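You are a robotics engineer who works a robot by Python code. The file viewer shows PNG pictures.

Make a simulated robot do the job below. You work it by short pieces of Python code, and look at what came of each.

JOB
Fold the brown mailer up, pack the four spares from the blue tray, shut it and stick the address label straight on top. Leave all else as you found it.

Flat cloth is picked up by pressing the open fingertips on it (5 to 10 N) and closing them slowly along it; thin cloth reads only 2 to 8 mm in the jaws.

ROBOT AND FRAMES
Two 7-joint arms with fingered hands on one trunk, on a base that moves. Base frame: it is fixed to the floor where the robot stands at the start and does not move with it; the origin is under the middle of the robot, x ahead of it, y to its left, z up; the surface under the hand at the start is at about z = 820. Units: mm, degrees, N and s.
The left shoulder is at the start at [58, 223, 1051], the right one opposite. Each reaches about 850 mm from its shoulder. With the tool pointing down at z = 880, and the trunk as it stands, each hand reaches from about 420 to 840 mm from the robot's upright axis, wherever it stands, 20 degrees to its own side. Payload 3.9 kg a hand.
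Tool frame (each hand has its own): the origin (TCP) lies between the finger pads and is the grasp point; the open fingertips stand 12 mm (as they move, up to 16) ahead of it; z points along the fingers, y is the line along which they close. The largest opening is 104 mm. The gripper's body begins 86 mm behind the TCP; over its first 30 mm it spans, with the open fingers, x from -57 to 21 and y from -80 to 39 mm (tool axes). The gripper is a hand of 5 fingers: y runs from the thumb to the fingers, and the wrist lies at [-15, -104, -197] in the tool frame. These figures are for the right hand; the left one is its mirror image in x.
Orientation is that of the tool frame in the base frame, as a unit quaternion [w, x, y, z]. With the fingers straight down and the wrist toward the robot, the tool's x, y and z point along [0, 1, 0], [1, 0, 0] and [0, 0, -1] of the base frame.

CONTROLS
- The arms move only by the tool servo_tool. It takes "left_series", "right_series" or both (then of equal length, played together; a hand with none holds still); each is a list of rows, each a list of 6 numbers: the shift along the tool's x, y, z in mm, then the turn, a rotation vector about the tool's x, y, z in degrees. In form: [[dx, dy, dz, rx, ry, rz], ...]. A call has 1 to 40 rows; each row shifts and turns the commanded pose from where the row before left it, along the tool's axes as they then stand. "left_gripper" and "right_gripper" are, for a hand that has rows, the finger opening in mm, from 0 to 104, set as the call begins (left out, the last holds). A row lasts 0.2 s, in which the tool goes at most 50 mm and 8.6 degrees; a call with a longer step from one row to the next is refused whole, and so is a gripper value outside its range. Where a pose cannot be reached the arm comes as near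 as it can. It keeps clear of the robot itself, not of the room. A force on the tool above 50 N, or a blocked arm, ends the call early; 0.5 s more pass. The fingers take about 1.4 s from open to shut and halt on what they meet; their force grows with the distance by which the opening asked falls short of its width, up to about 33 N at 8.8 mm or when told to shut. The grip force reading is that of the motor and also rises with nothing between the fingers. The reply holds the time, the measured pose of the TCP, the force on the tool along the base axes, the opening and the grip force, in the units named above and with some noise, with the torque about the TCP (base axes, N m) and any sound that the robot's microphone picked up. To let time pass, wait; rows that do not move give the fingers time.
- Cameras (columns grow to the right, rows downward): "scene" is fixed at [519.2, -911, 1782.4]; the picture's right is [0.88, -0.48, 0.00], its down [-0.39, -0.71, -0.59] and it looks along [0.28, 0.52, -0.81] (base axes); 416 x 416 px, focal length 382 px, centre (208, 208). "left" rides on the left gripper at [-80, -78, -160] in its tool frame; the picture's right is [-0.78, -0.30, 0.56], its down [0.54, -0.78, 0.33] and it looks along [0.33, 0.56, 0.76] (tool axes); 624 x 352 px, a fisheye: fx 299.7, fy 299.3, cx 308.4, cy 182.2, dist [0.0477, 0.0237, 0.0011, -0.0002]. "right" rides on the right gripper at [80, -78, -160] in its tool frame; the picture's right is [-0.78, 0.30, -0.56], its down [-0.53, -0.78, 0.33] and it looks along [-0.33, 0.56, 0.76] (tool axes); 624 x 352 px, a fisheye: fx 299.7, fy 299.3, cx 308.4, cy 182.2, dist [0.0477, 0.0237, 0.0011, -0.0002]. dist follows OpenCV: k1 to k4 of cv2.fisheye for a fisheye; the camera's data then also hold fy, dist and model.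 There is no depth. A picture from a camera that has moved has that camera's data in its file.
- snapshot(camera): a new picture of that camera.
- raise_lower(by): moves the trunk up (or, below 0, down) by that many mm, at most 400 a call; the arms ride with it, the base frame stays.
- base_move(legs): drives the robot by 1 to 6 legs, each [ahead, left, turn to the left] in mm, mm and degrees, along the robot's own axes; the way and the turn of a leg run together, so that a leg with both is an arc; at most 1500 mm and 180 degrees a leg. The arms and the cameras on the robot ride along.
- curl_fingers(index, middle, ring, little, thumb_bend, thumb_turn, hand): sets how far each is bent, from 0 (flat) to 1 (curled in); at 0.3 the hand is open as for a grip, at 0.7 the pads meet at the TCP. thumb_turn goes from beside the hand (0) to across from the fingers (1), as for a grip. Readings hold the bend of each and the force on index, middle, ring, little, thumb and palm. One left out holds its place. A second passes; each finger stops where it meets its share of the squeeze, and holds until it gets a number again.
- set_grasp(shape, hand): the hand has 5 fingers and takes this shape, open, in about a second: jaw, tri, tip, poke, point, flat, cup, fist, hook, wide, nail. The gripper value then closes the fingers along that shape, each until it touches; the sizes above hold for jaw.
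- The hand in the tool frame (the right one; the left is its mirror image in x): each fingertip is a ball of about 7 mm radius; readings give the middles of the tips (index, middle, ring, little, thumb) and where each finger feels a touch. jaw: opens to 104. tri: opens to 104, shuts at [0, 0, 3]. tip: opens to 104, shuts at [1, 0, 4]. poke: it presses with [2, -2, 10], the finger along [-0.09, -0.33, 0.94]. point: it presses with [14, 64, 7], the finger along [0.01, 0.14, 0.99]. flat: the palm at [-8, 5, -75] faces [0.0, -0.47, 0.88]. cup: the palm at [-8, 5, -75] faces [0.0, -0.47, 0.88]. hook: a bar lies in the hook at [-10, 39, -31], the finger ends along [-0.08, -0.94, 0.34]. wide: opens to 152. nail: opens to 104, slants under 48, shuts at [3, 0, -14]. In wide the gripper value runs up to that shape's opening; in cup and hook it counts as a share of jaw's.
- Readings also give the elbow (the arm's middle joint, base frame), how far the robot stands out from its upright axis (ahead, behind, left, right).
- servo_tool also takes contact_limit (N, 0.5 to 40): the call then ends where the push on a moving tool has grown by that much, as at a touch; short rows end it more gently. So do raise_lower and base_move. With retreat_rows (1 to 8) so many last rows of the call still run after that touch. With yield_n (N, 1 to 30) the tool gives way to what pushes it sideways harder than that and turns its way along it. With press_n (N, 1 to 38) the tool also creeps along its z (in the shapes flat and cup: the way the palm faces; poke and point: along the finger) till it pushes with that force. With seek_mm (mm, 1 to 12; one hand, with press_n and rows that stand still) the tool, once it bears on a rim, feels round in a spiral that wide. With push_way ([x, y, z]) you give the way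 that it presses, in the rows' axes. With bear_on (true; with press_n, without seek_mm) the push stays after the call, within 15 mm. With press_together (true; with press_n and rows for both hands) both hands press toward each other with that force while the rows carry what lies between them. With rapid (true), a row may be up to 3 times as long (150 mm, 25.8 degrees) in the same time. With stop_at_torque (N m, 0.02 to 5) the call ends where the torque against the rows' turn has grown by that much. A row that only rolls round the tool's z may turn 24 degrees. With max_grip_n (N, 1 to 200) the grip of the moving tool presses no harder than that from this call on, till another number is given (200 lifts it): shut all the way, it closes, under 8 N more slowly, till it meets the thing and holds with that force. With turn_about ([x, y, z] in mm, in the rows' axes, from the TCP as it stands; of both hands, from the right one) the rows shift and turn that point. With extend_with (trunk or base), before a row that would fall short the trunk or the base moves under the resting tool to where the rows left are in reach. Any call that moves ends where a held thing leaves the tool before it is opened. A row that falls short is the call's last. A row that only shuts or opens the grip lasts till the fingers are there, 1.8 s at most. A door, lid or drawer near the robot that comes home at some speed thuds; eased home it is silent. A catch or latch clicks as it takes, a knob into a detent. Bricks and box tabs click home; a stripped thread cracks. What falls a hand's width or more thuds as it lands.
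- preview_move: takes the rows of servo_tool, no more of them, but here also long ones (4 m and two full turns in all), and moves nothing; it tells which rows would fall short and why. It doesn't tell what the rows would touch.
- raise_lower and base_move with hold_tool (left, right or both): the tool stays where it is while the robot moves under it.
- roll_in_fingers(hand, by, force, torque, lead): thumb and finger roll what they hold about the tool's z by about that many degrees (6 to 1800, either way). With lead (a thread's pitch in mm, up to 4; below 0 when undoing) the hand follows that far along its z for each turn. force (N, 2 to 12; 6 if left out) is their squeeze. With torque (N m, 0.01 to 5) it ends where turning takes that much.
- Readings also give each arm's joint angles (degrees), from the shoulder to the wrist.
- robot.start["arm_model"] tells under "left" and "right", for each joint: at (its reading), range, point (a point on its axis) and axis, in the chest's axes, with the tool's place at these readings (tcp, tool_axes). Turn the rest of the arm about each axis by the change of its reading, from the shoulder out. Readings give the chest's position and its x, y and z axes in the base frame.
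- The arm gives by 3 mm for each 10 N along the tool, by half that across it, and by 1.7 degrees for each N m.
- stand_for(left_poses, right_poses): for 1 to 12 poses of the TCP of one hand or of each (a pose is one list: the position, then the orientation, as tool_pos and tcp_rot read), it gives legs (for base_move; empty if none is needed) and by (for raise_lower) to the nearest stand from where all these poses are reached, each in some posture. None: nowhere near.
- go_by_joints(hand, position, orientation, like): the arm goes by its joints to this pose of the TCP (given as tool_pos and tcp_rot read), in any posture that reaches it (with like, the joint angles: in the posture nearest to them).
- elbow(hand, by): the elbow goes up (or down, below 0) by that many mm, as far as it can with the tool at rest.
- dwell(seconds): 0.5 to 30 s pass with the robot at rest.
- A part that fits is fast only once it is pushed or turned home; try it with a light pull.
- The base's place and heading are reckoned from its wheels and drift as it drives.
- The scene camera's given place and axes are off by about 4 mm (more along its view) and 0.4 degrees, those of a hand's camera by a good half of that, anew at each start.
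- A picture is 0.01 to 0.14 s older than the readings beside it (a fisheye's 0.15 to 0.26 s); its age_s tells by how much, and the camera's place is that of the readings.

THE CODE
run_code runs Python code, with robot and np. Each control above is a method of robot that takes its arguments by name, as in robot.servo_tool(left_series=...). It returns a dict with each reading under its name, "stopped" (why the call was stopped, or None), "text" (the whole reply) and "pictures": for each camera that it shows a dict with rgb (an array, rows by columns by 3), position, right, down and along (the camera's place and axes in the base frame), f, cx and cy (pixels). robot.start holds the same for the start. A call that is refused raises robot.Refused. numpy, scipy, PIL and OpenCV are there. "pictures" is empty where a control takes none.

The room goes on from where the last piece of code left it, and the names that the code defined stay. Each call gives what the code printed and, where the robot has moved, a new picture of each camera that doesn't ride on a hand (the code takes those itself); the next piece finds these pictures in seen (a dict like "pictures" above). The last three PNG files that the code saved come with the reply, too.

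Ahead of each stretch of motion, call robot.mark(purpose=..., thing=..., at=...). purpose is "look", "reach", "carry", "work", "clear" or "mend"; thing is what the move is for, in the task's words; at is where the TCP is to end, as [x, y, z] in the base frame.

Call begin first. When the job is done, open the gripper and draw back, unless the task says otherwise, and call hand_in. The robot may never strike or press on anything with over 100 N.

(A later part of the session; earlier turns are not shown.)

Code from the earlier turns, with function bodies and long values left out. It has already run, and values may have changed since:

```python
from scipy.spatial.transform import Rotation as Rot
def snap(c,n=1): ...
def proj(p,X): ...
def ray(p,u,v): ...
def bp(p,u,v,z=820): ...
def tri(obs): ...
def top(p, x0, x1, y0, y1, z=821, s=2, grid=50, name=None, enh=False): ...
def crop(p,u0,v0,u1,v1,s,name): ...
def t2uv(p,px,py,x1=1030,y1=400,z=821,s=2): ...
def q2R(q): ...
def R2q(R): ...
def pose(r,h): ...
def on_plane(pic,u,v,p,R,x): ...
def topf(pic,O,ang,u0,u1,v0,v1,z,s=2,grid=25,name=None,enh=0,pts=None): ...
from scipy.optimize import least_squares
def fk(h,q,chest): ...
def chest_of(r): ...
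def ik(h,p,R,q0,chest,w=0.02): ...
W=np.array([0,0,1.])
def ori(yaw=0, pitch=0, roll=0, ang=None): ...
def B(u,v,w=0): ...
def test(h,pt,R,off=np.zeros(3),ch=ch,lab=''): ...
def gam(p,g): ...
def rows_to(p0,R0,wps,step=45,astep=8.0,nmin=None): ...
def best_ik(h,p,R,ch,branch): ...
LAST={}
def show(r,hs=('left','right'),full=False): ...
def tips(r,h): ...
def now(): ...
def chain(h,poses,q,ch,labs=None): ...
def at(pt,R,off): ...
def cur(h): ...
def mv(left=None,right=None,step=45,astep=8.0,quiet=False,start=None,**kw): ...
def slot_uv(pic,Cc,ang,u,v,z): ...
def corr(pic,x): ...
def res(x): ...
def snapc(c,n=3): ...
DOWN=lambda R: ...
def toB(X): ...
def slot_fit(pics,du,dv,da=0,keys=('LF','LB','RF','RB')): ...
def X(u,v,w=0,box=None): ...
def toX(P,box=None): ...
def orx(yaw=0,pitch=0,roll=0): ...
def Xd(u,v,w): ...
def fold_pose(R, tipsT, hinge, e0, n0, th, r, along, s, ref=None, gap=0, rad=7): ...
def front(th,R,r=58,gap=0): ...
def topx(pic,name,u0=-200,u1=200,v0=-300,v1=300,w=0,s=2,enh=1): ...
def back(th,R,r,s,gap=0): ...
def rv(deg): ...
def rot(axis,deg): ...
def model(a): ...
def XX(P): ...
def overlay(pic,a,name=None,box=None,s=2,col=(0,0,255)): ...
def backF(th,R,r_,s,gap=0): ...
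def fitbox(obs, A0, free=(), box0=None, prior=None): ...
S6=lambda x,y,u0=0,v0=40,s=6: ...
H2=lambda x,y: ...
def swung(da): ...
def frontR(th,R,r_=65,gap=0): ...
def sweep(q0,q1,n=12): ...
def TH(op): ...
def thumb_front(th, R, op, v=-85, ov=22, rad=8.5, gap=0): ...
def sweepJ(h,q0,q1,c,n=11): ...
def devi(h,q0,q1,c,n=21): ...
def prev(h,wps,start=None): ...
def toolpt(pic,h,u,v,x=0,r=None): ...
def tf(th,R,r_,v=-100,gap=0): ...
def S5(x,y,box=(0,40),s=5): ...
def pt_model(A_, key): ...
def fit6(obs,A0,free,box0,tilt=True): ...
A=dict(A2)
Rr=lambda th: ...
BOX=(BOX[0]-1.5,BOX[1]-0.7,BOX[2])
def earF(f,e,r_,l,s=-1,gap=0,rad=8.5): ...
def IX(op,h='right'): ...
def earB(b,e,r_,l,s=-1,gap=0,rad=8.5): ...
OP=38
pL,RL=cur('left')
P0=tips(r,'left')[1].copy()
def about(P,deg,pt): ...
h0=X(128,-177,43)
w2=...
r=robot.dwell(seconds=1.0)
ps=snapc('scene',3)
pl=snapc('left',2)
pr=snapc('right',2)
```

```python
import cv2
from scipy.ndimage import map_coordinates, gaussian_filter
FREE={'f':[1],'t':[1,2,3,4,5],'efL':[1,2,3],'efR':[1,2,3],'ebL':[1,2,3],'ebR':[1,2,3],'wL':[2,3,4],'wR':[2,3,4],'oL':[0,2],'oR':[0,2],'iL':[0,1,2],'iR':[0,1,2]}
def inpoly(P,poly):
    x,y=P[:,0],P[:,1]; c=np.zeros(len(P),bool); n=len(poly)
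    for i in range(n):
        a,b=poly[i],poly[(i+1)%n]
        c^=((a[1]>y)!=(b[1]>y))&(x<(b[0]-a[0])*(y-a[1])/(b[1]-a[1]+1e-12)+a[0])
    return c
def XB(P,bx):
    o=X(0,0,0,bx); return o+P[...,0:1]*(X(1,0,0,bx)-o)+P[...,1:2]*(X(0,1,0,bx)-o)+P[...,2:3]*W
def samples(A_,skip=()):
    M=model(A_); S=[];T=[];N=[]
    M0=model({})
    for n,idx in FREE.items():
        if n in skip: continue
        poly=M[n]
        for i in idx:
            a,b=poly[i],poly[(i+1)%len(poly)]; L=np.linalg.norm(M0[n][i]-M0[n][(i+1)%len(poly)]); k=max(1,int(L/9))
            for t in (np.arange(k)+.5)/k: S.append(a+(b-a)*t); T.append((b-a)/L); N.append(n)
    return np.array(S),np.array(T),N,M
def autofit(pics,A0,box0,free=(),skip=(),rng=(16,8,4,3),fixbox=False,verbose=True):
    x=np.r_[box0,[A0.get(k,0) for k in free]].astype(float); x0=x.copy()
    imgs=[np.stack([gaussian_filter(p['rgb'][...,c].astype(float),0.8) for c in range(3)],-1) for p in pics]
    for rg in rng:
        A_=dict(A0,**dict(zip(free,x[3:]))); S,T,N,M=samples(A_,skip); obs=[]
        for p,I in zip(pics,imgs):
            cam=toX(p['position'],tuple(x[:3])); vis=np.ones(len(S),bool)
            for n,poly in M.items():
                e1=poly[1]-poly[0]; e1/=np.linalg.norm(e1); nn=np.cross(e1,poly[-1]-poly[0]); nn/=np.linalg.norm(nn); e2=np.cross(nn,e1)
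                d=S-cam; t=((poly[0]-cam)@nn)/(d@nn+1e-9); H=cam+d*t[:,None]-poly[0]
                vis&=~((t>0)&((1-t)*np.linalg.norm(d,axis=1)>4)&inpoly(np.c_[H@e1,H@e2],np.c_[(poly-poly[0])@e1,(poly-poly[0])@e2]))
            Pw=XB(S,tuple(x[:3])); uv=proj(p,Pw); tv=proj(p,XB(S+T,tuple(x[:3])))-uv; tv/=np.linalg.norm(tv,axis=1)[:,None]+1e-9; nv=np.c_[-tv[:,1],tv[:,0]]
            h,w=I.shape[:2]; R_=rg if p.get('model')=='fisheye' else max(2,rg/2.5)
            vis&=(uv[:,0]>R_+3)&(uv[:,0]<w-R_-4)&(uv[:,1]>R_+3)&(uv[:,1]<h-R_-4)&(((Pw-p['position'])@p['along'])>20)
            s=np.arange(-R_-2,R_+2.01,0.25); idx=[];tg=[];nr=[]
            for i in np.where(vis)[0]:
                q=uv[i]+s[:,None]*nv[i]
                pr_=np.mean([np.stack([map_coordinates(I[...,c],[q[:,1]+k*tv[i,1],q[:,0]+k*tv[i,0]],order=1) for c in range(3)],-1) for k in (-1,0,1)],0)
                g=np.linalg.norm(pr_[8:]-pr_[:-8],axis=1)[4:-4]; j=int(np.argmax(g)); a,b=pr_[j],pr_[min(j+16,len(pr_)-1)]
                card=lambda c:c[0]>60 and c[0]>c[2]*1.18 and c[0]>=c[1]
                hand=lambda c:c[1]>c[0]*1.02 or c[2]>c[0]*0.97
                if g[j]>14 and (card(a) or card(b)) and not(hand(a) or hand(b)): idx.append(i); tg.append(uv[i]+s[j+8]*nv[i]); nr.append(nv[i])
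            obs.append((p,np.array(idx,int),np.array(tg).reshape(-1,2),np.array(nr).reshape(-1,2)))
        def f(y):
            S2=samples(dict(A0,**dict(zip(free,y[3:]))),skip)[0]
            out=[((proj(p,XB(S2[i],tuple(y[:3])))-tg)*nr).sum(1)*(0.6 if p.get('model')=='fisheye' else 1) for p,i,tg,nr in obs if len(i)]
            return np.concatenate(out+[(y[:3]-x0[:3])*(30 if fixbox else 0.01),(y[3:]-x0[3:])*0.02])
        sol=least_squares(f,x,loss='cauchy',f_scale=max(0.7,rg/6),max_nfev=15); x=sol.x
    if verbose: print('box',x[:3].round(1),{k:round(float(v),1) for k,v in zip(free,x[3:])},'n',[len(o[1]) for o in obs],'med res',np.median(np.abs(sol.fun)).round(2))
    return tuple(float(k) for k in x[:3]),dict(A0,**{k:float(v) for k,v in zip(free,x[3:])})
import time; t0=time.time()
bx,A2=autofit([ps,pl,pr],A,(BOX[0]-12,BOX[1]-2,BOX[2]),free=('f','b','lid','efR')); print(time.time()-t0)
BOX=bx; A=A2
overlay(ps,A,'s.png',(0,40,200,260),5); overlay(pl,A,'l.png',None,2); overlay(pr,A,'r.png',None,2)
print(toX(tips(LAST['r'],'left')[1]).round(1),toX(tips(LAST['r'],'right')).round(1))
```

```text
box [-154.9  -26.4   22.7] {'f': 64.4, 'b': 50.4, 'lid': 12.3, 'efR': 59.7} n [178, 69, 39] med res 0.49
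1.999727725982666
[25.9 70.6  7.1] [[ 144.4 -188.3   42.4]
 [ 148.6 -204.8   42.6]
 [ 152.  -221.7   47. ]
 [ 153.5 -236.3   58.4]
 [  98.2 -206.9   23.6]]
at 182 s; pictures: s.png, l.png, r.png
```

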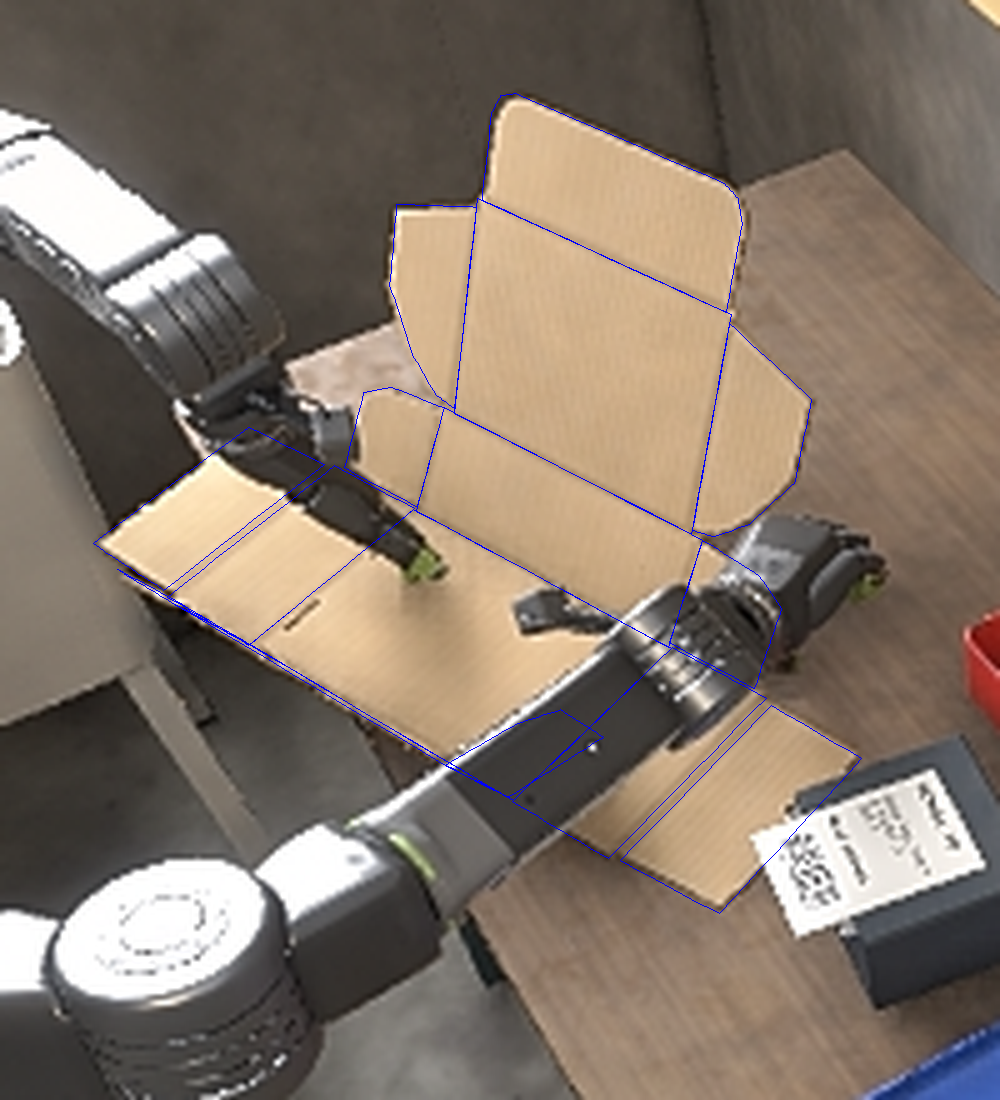

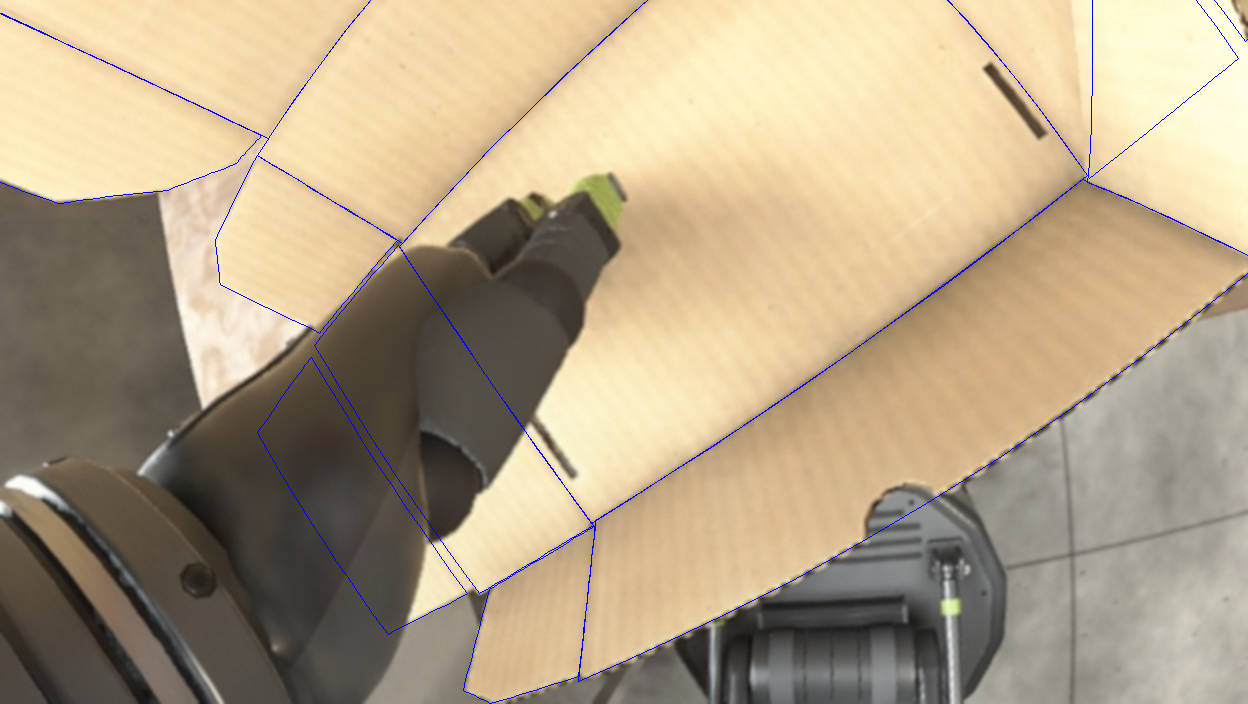

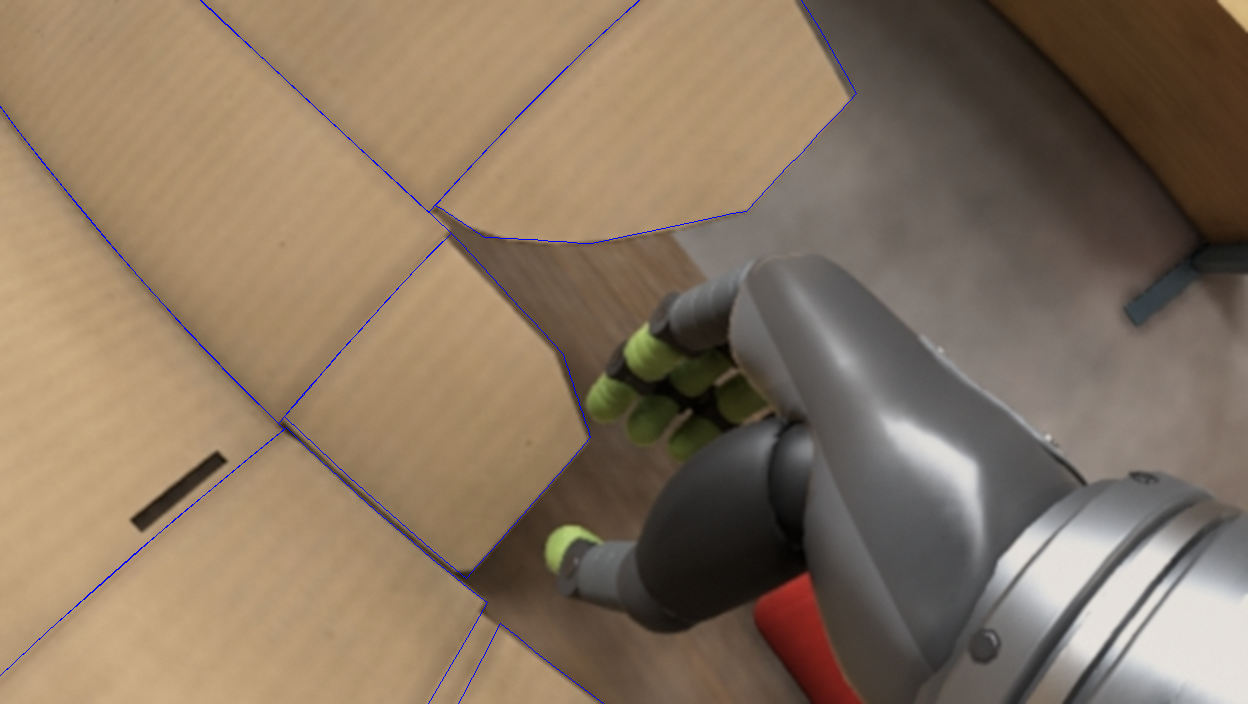

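```python
A['efR']=68
r=LAST['r']; P0=tips(r,'left')[1].copy()
h0=X(128,-178,43)
w2=[at(h0,orx(15,22),IX(OP))+(2,)]+[at(about(P0,a,h0)+[0,0,min(-a,8)*0.6],orx(15+a*0.7,22),IX(OP))+(2,) for a in (-4,-9,-15,-21,-25.5,-28)]
robot.mark(purpose='mend',thing='mailer blank (turn it square again)',at=[float(k) for k in w2[-1][0]])
r=mv(right=w2); show(r,['left'])
def look(free=(),box0=None,skip=(),cams=('scene','left','right'),sbox=(0,40,200,260),fit=True,**kw):
    global BOX,A,ps,pl,pr
    ps=snapc('scene',3); pl=snapc('left',2); pr=snapc('right',2); P={'scene':ps,'left':pl,'right':pr}
    if fit: BOX,A=autofit([P[c] for c in cams],A,box0 or BOX,free=free,skip=skip,**kw)
    overlay(ps,A,'s.png',sbox,5); overlay(pl,A,'l.png',None,2); overlay(pr,A,'r.png',None,2)
    print('L',toX(tips(LAST['r'],'left')).round().tolist()); print('R',toX(tips(LAST['r'],'right')).round().tolist())
A['b']=60
look(('b','lid','ebR'),box0=(-187,-20,-3))
```

```text
t 187.5 stopped: None
  right pos [ 657.6 -160.4  863.8] B [-105.2 -223.    41.3] F [-0.3, 0.8, -0.1] T [-0.02, 0.01, 0.01] w 38.3 ff [0.0, 0.1, 0.0, 0.1, 0.0, 0.0] q [58, 46, -41, 106, 46, -56, 22] elb [286.0, -421.9, 905.1]
  extra {'left_still pressing with': 3.5, 'left_touch': [None, [10.0, 107.3, -13.1], None, None, None], "right joints allow a turn about the tool's z of": [90.0, -180.0], 'stops so far': 1}
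   err right [-2.8 -1.8 -0.5] 0.2
t 187.5 stopped: None
  left pos [503.8  56.6 871.6] B [-239.2    6.8   49.1] F [1.1, 0.9, 4.8] T [0.25, -0.37, 0.03] w 0.1 ff [0.0, 3.8, 0.0, 0.1, 0.0, 0.0] q [101, 22, -84, 94, 89, -99, 98] elb [413.6, 353.5, 1061.3]
  extra {'left_still pressing with': 3.5, 'left_touch': [None, [10.0, 107.3, -13.1], None, None, None], "right joints allow a turn about the tool's z of": [90.0, -180.0], 'stops so far': 1}
box [-199.   -29.1    2. ] {'b': 61.7, 'lid': 7.0, 'ebR': 2.0} n [112, 19, 8] med res 0.93
L [[53.0, 56.0, 15.0], [48.0, 79.0, 6.0], [41.0, 99.0, 16.0], [23.0, 116.0, 40.0], [43.0, 20.0, 56.0]]
R [[110.0, -184.0, 47.0], [115.0, -201.0, 47.0], [118.0, -218.0, 52.0], [120.0, -232.0, 63.0], [64.0, -204.0, 28.0]]
at 188 s; pictures: scene, s.png, l.png, r.png
```

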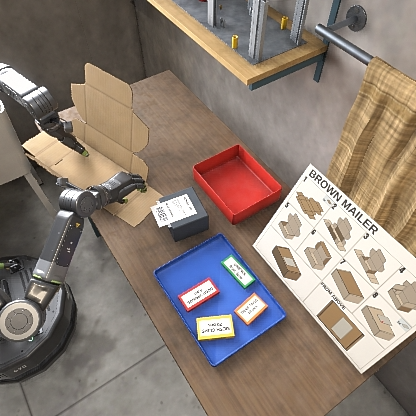

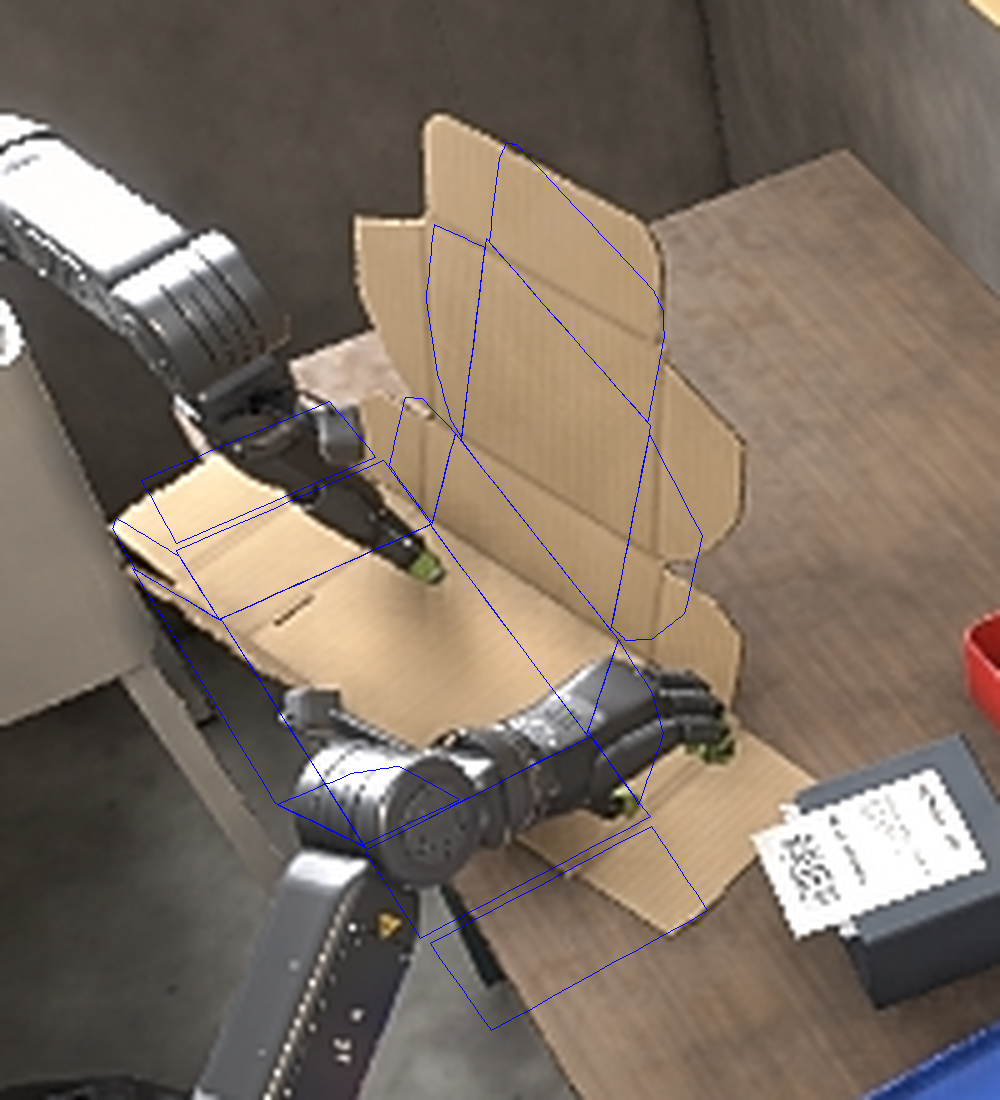

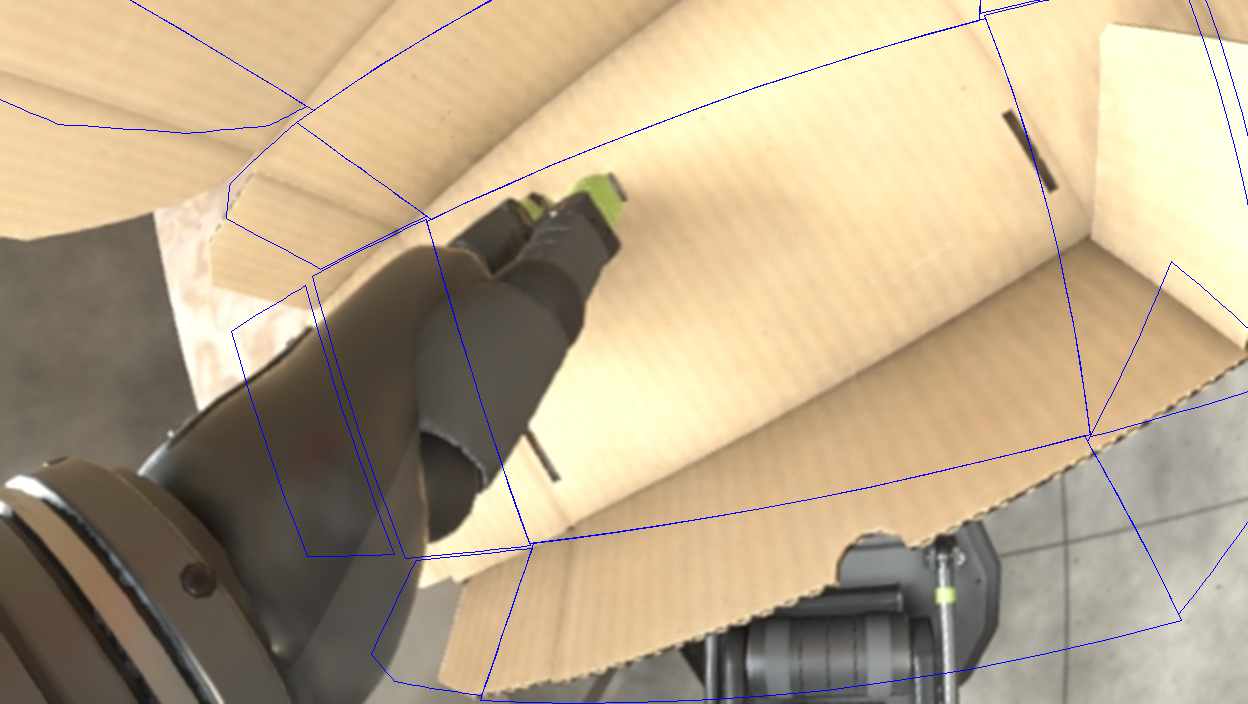

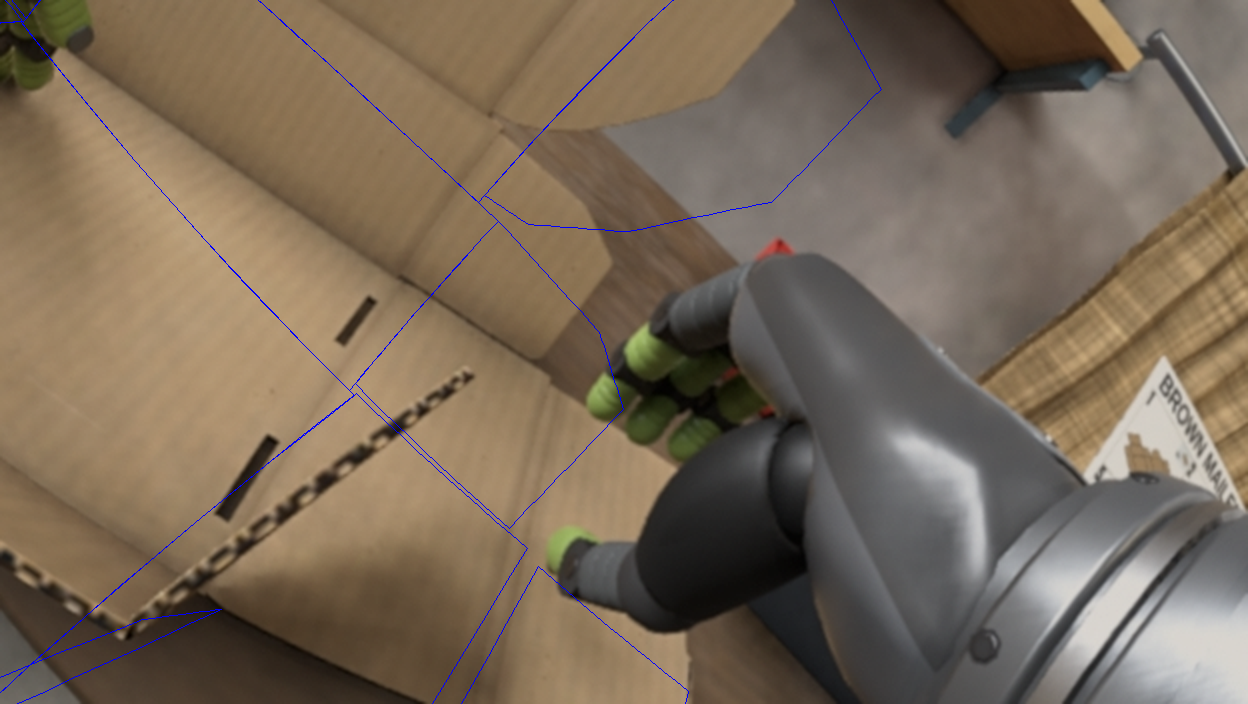

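```python
A.update(b=65,lid=12,ebR=0,f=64,efR=70)
BOX,A=autofit([ps,pl,pr],A,(-162,-27,17),free=('f','b','lid','efR','ebR'))
overlay(ps,A,'s.png',(0,40,200,260),5); overlay(pl,A,'l.png',None,2); overlay(pr,A,'r.png',None,2)
print('L',toX(tips(LAST['r'],'left')).round().tolist()); print('R',toX(tips(LAST['r'],'right')).round().tolist())
```

```text
box [-164.1  -25.3   17.7] {'f': 64.1, 'b': 68.4, 'lid': 7.7, 'efR': 65.1, 'ebR': 1.5} n [188, 82, 63] med res 0.5
L [[32.0, 46.0, 15.0], [34.0, 70.0, 6.0], [32.0, 91.0, 16.0], [19.0, 112.0, 40.0], [13.0, 15.0, 56.0]]
R [[22.0, -200.0, 47.0], [22.0, -217.0, 47.0], [21.0, -235.0, 52.0], [18.0, -249.0, 63.0], [-28.0, -207.0, 28.0]]
at 188 s; pictures: s.png, l.png, r.png
```

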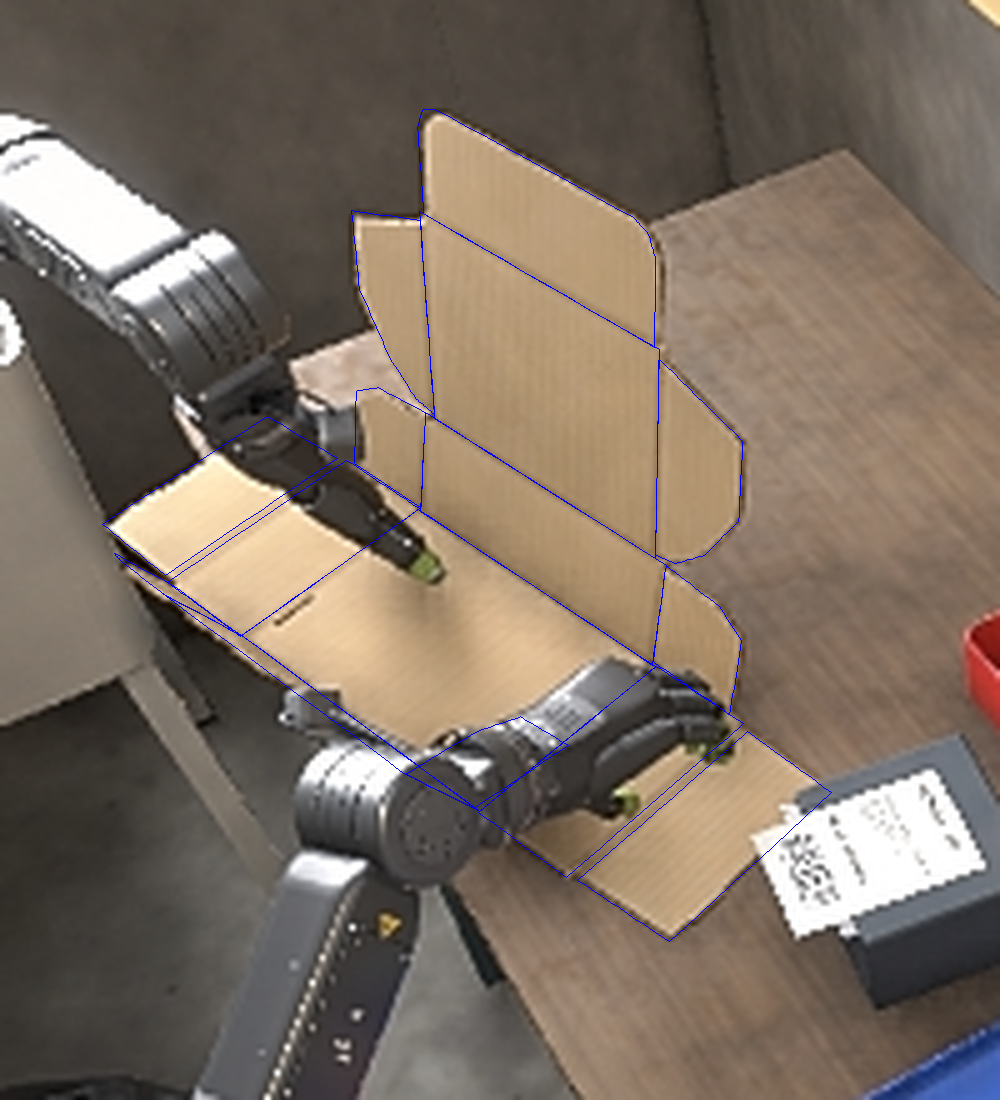

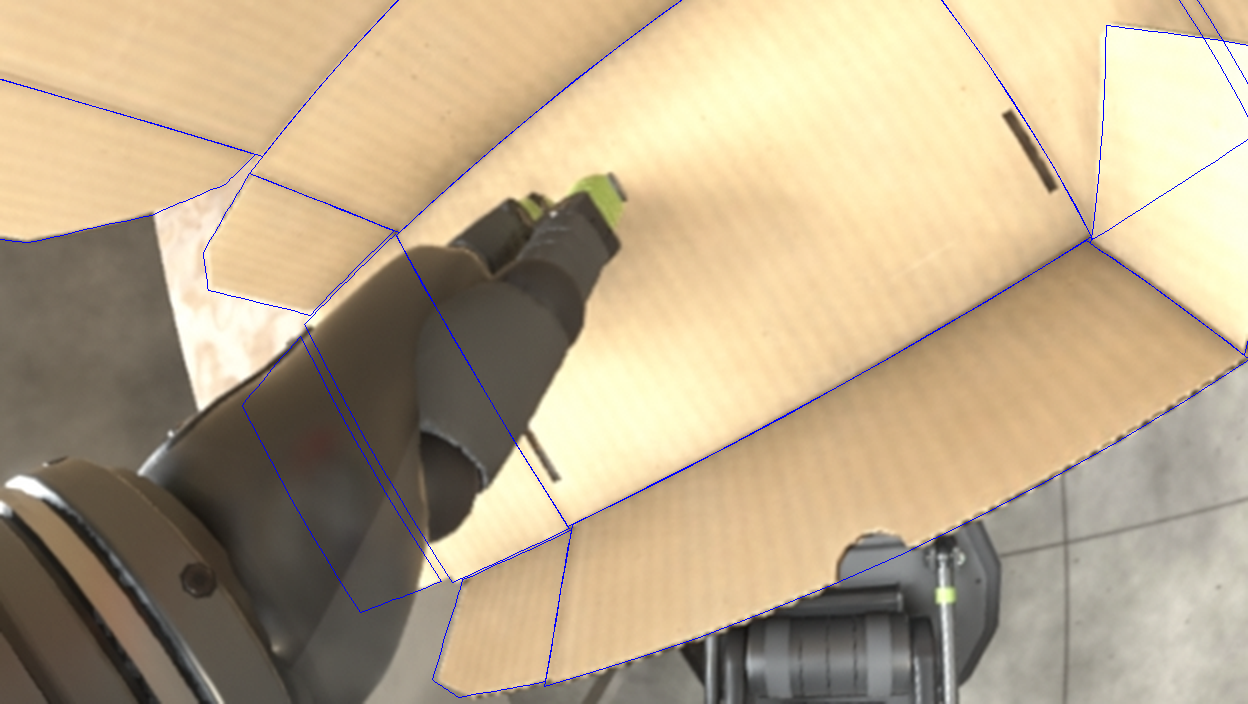

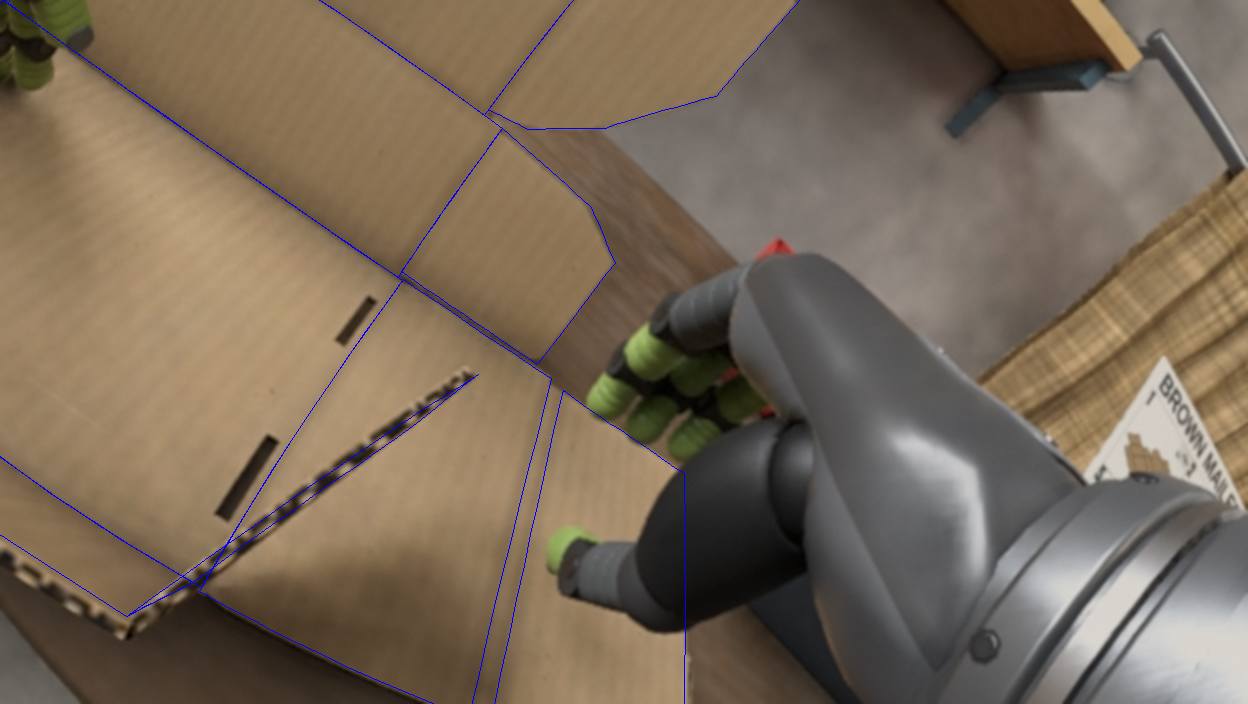

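```python
pL,RL=cur('left'); t0=tips(LAST['r'],'left')[1]
robot.mark(purpose='work',thing='base of the mailer (hold it down)',at=[float(k) for k in pL])
r=robot.servo_tool(left_series=[[0,0,0,0,0,0]]*5,press_n=15,push_way=DOWN(RL),bear_on=True); show(r,['left'])
print(toB(t0).round(1),toB(tips(r,'left')[1]).round(1))
w3=[at(X(75,-212,55),orx(6,24),IX(OP))+(2,),at(X(120,-204,50),orx(12,25),IX(OP))+(2,),at(X(121,-174,46),orx(14,26),IX(OP))+(2,)]
robot.mark(purpose='reach',thing='right back ear of the mailer',at=[float(k) for k in w3[-1][0]])
r=mv(right=w3); show(r,['left'])
look(('b','lid','ebR'))
```

```text
t 189.1 stopped: None
  left pos [502.2  56.7 867.7] B [-240.8    7.    45.2] F [-2.5, -0.4, 11.2] T [0.6, -0.98, 0.06] w 0.1 ff [0.0, 11.6, 0.0, 0.0, 0.1, 0.0] q [100, 22, -84, 95, 87, -99, 98] elb [413.2, 356.9, 1058.3]
  extra {'left_mean force': [-2.33, -0.35, 9.24], 'left_still pressing with': 15, 'left_touch': [None, [7.3, 114.7, -21.4], None, None, None], 'right_mean force': [-0.07, -0.09, -0.14], "left joints allow a turn about the tool's z of": [170.0, -80.0], 'stops so far': 1}
[-153.4   51.7    6.1] [-149.    53.8    6.9]
t 190.8 stopped: None
  right pos [ 744.5 -101.8  861.4] B [ -13.5 -172.3   38.9] F [0.2, 0.0, 0.1] T [-0.03, -0.01, 0.0] w 38.3 ff [0.0, 0.0, 0.0, 0.0, 0.1, 0.1] q [67, 32, -45, 79, 64, -45, -8] elb [350.5, -354.0, 911.9]
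  extra {'left_still pressing with': 15, 'left_touch': [None, [7.9, 113.2, -17.8], None, None, None], "right joints allow a turn about the tool's z of": [160.0, -70.0], 'stops so far': 1}
   err right [ 0.9 -0.1  0.7] 0.4
t 190.8 stopped: None
  left pos [504.7  57.2 866.7] B [-238.3    7.3   44.2] F [-2.1, 0.1, 14.1] T [0.79, -1.2, 0.14] w 0.1 ff [0.0, 14.1, 0.0, 0.0, 0.0, 0.0] q [100, 22, -84, 95, 87, -99, 99] elb [414.2, 353.8, 1056.7]
  extra {'left_still pressing with': 15, 'left_touch': [None, [7.9, 113.2, -17.8], None, None, None], "right joints allow a turn about the tool's z of": [160.0, -70.0], 'stops so far': 1}
box [-165.3  -24.4   17.9] {'b': 65.0, 'lid': 10.6, 'ebR': -2.4} n [185, 75, 36] med res 0.5
L [[35.0, 45.0, 13.0], [42.0, 69.0, 5.0], [35.0, 90.0, 14.0], [21.0, 111.0, 37.0], [15.0, 14.0, 53.0]]
R [[122.0, -176.0, 47.0], [126.0, -192.0, 47.0], [129.0, -209.0, 51.0], [129.0, -224.0, 62.0], [77.0, -193.0, 24.0]]
at 191 s; pictures: scene, s.png, l.png, r.png
```

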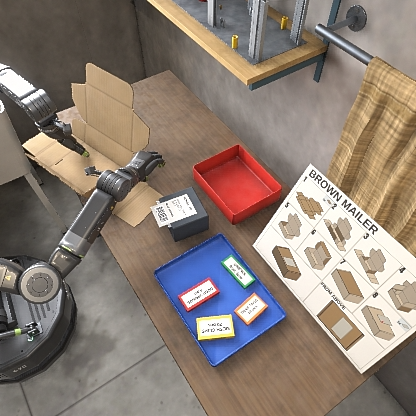

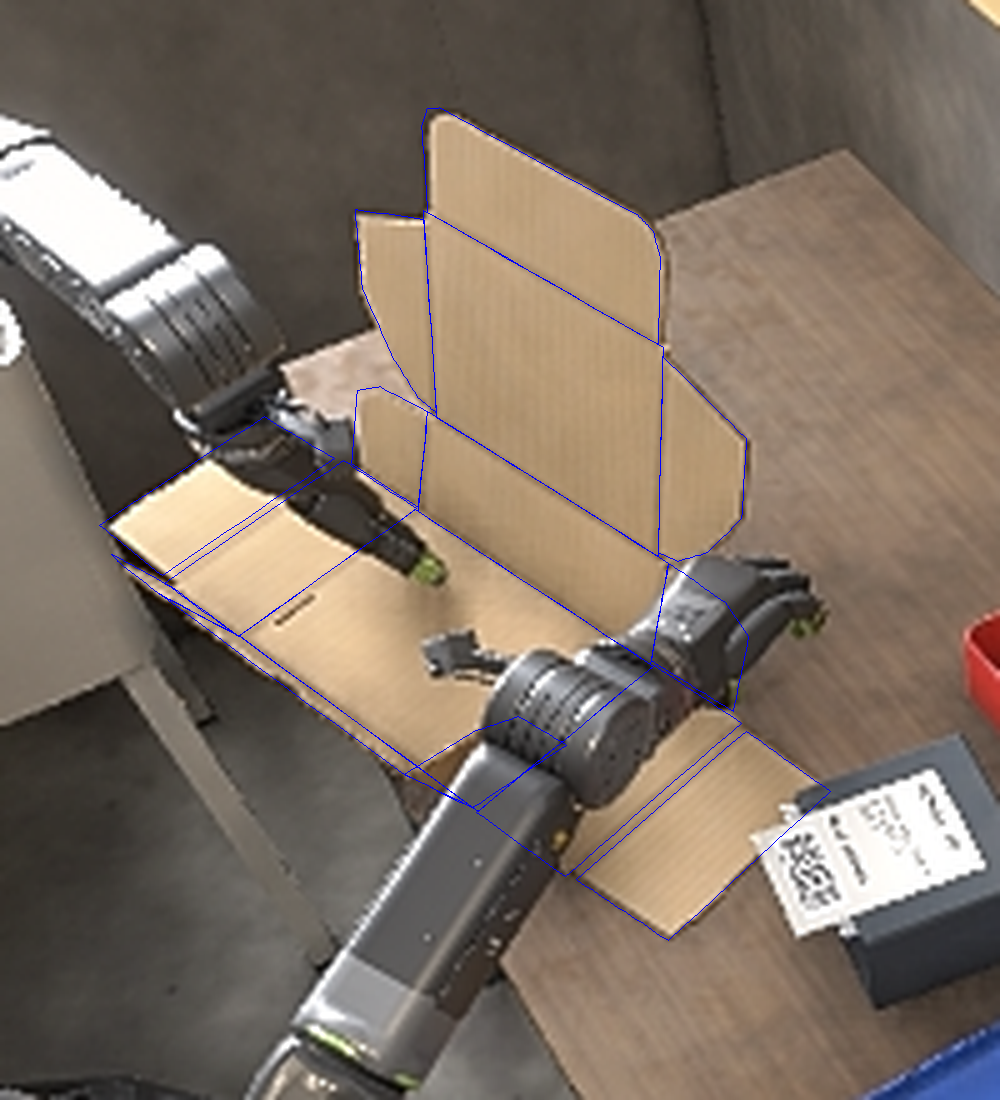

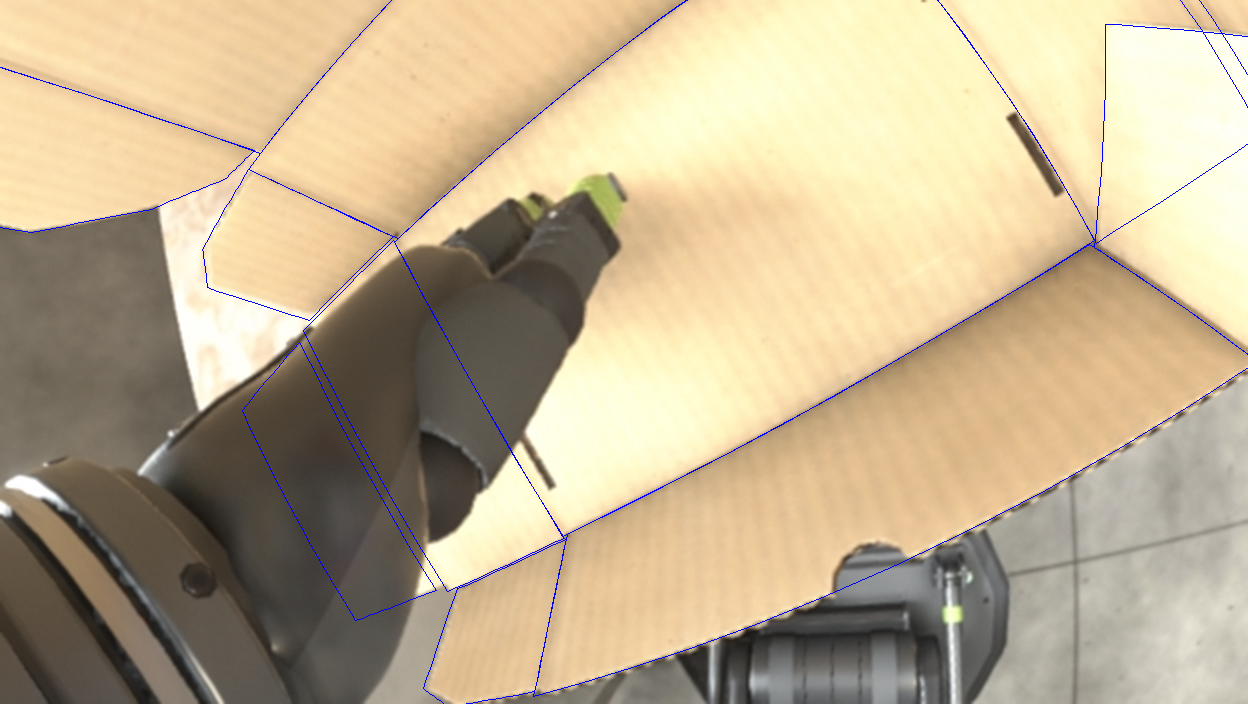

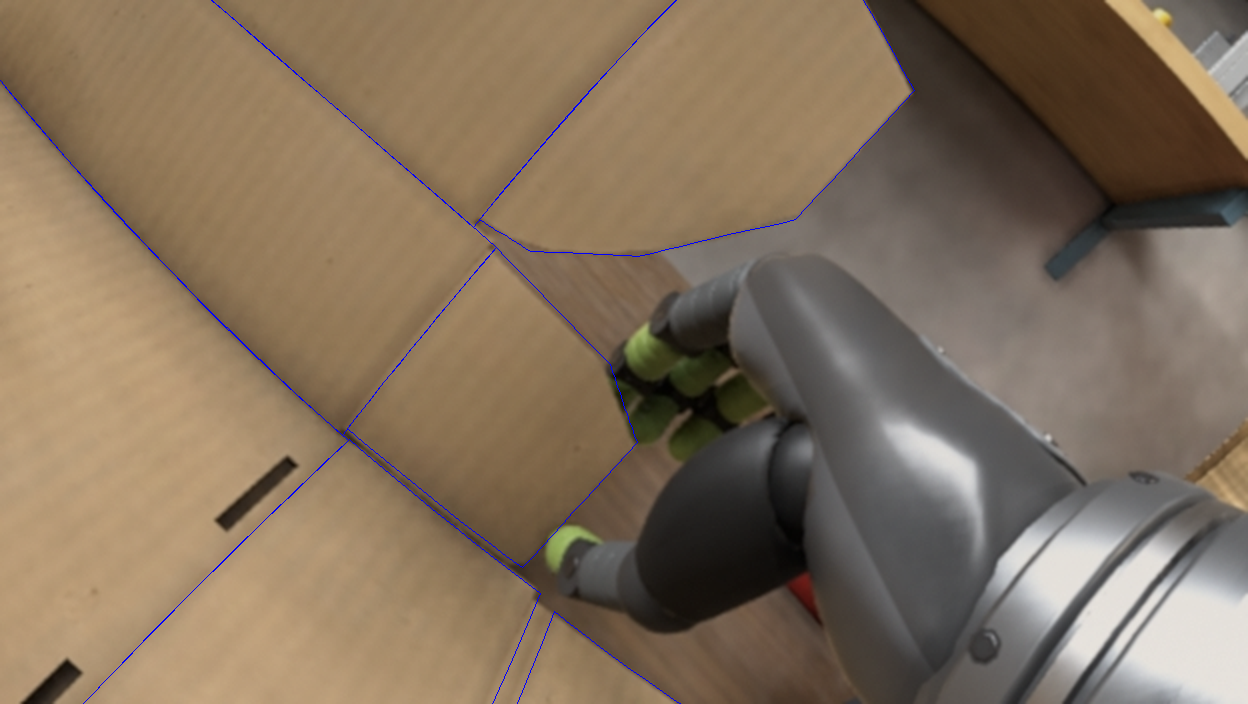

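```python
A['ebR']=0
bs=[(68,0,50,54,14),(80,0,48,54,15),(88,8,46,54,17),(85,30,43,55,22),(79,52,39,55,29),(74,74,35,55,36),(69,95,31,55,43),(64,113,28,55,48),(59,127,26,55,52),(56,137,25,55,54)]
wb=[at(XX(earB(b,e,r_,l)),orx(y,25),IX(OP))+(2,) for b,e,r_,l,y in bs]
print([earB(b,e,r_,l).round().tolist() for b,e,r_,l,y in bs])
prev('right',wb)
robot.mark(purpose='work',thing='right back ear of the mailer',at=[float(k) for k in wb[-1][0]])
r=mv(right=wb[:5]); show(r,['left']); print(r.get('right_touch'))
A.update(b=79,ebR=52)
look(('b','lid','ebR'))
```

```text
[[104.0, -170.0, 42.0], [94.0, -170.0, 45.0], [80.0, -171.0, 45.0], [61.0, -168.0, 43.0], [47.0, -157.0, 44.0], [38.0, -140.0, 46.0], [36.0, -120.0, 48.0], [41.0, -103.0, 48.0], [48.0, -90.0, 46.0], [55.0, -82.0, 44.0]]
every row is in reach
right fingertips at the last pose, as now bent (base frame): [[661.0, -22.0, 866.0], [678.0, -26.0, 866.0], [694.0, -30.0, 870.0], [708.0, -37.0, 881.0], [657.0, -71.0, 844.0]]
t 193.2 stopped: None
  right pos [ 673.3 -116.9  858.8] B [ -85.7 -181.    36.3] F [3.9, -0.8, 0.4] T [0.03, 0.05, -0.07] w 38.4 ff [2.9, 0.0, 0.1, 0.0, 0.1, 0.0] q [63, 41, -42, 87, 86, -51, -27] elb [315.8, -399.4, 908.4]
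  extra {'left_still pressing with': 15, 'left_touch': [None, [7.5, 110.9, -15.8], None, None, None], 'right_touch': [[10.1, 21.7, 2.7], None, None, None, None], "right joints allow a turn about the tool's z of": [190.0, -140.0], 'stops so far': 1}
   err right [-0.3  0.5 -0.6] 0.2
t 193.2 stopped: None
  left pos [506.4  56.9 867. ] B [-236.6    6.9   44.5] F [-3.1, 1.4, 16.2] T [0.96, -1.3, 0.26] w 0.1 ff [0.0, 16.0, 0.1, 0.1, 0.0, 0.1] q [100, 22, -84, 95, 86, -99, 99] elb [414.6, 355.5, 1060.1]
  extra {'left_still pressing with': 15, 'left_touch': [None, [7.5, 110.9, -15.8], None, None, None], 'right_touch': [[10.1, 21.7, 2.7], None, None, None, None], "right joints allow a turn about the tool's z of": [190.0, -140.0], 'stops so far': 1}
[[10.1, 21.7, 2.7], None, None, None, None]
box [-173.9  -23.3   13.3] {'b': 96.3, 'lid': -8.3, 'ebR': 31.1} n [136, 64, 34] med res 0.52
L [[41.0, 45.0, 14.0], [41.0, 69.0, 5.0], [38.0, 89.0, 15.0], [22.0, 109.0, 39.0], [23.0, 11.0, 54.0]]
R [[67.0, -155.0, 44.0], [77.0, -169.0, 44.0], [85.0, -184.0, 48.0], [91.0, -198.0, 59.0], [31.0, -187.0, 22.0]]
at 193 s; pictures: scene, s.png, l.png, r.png
```

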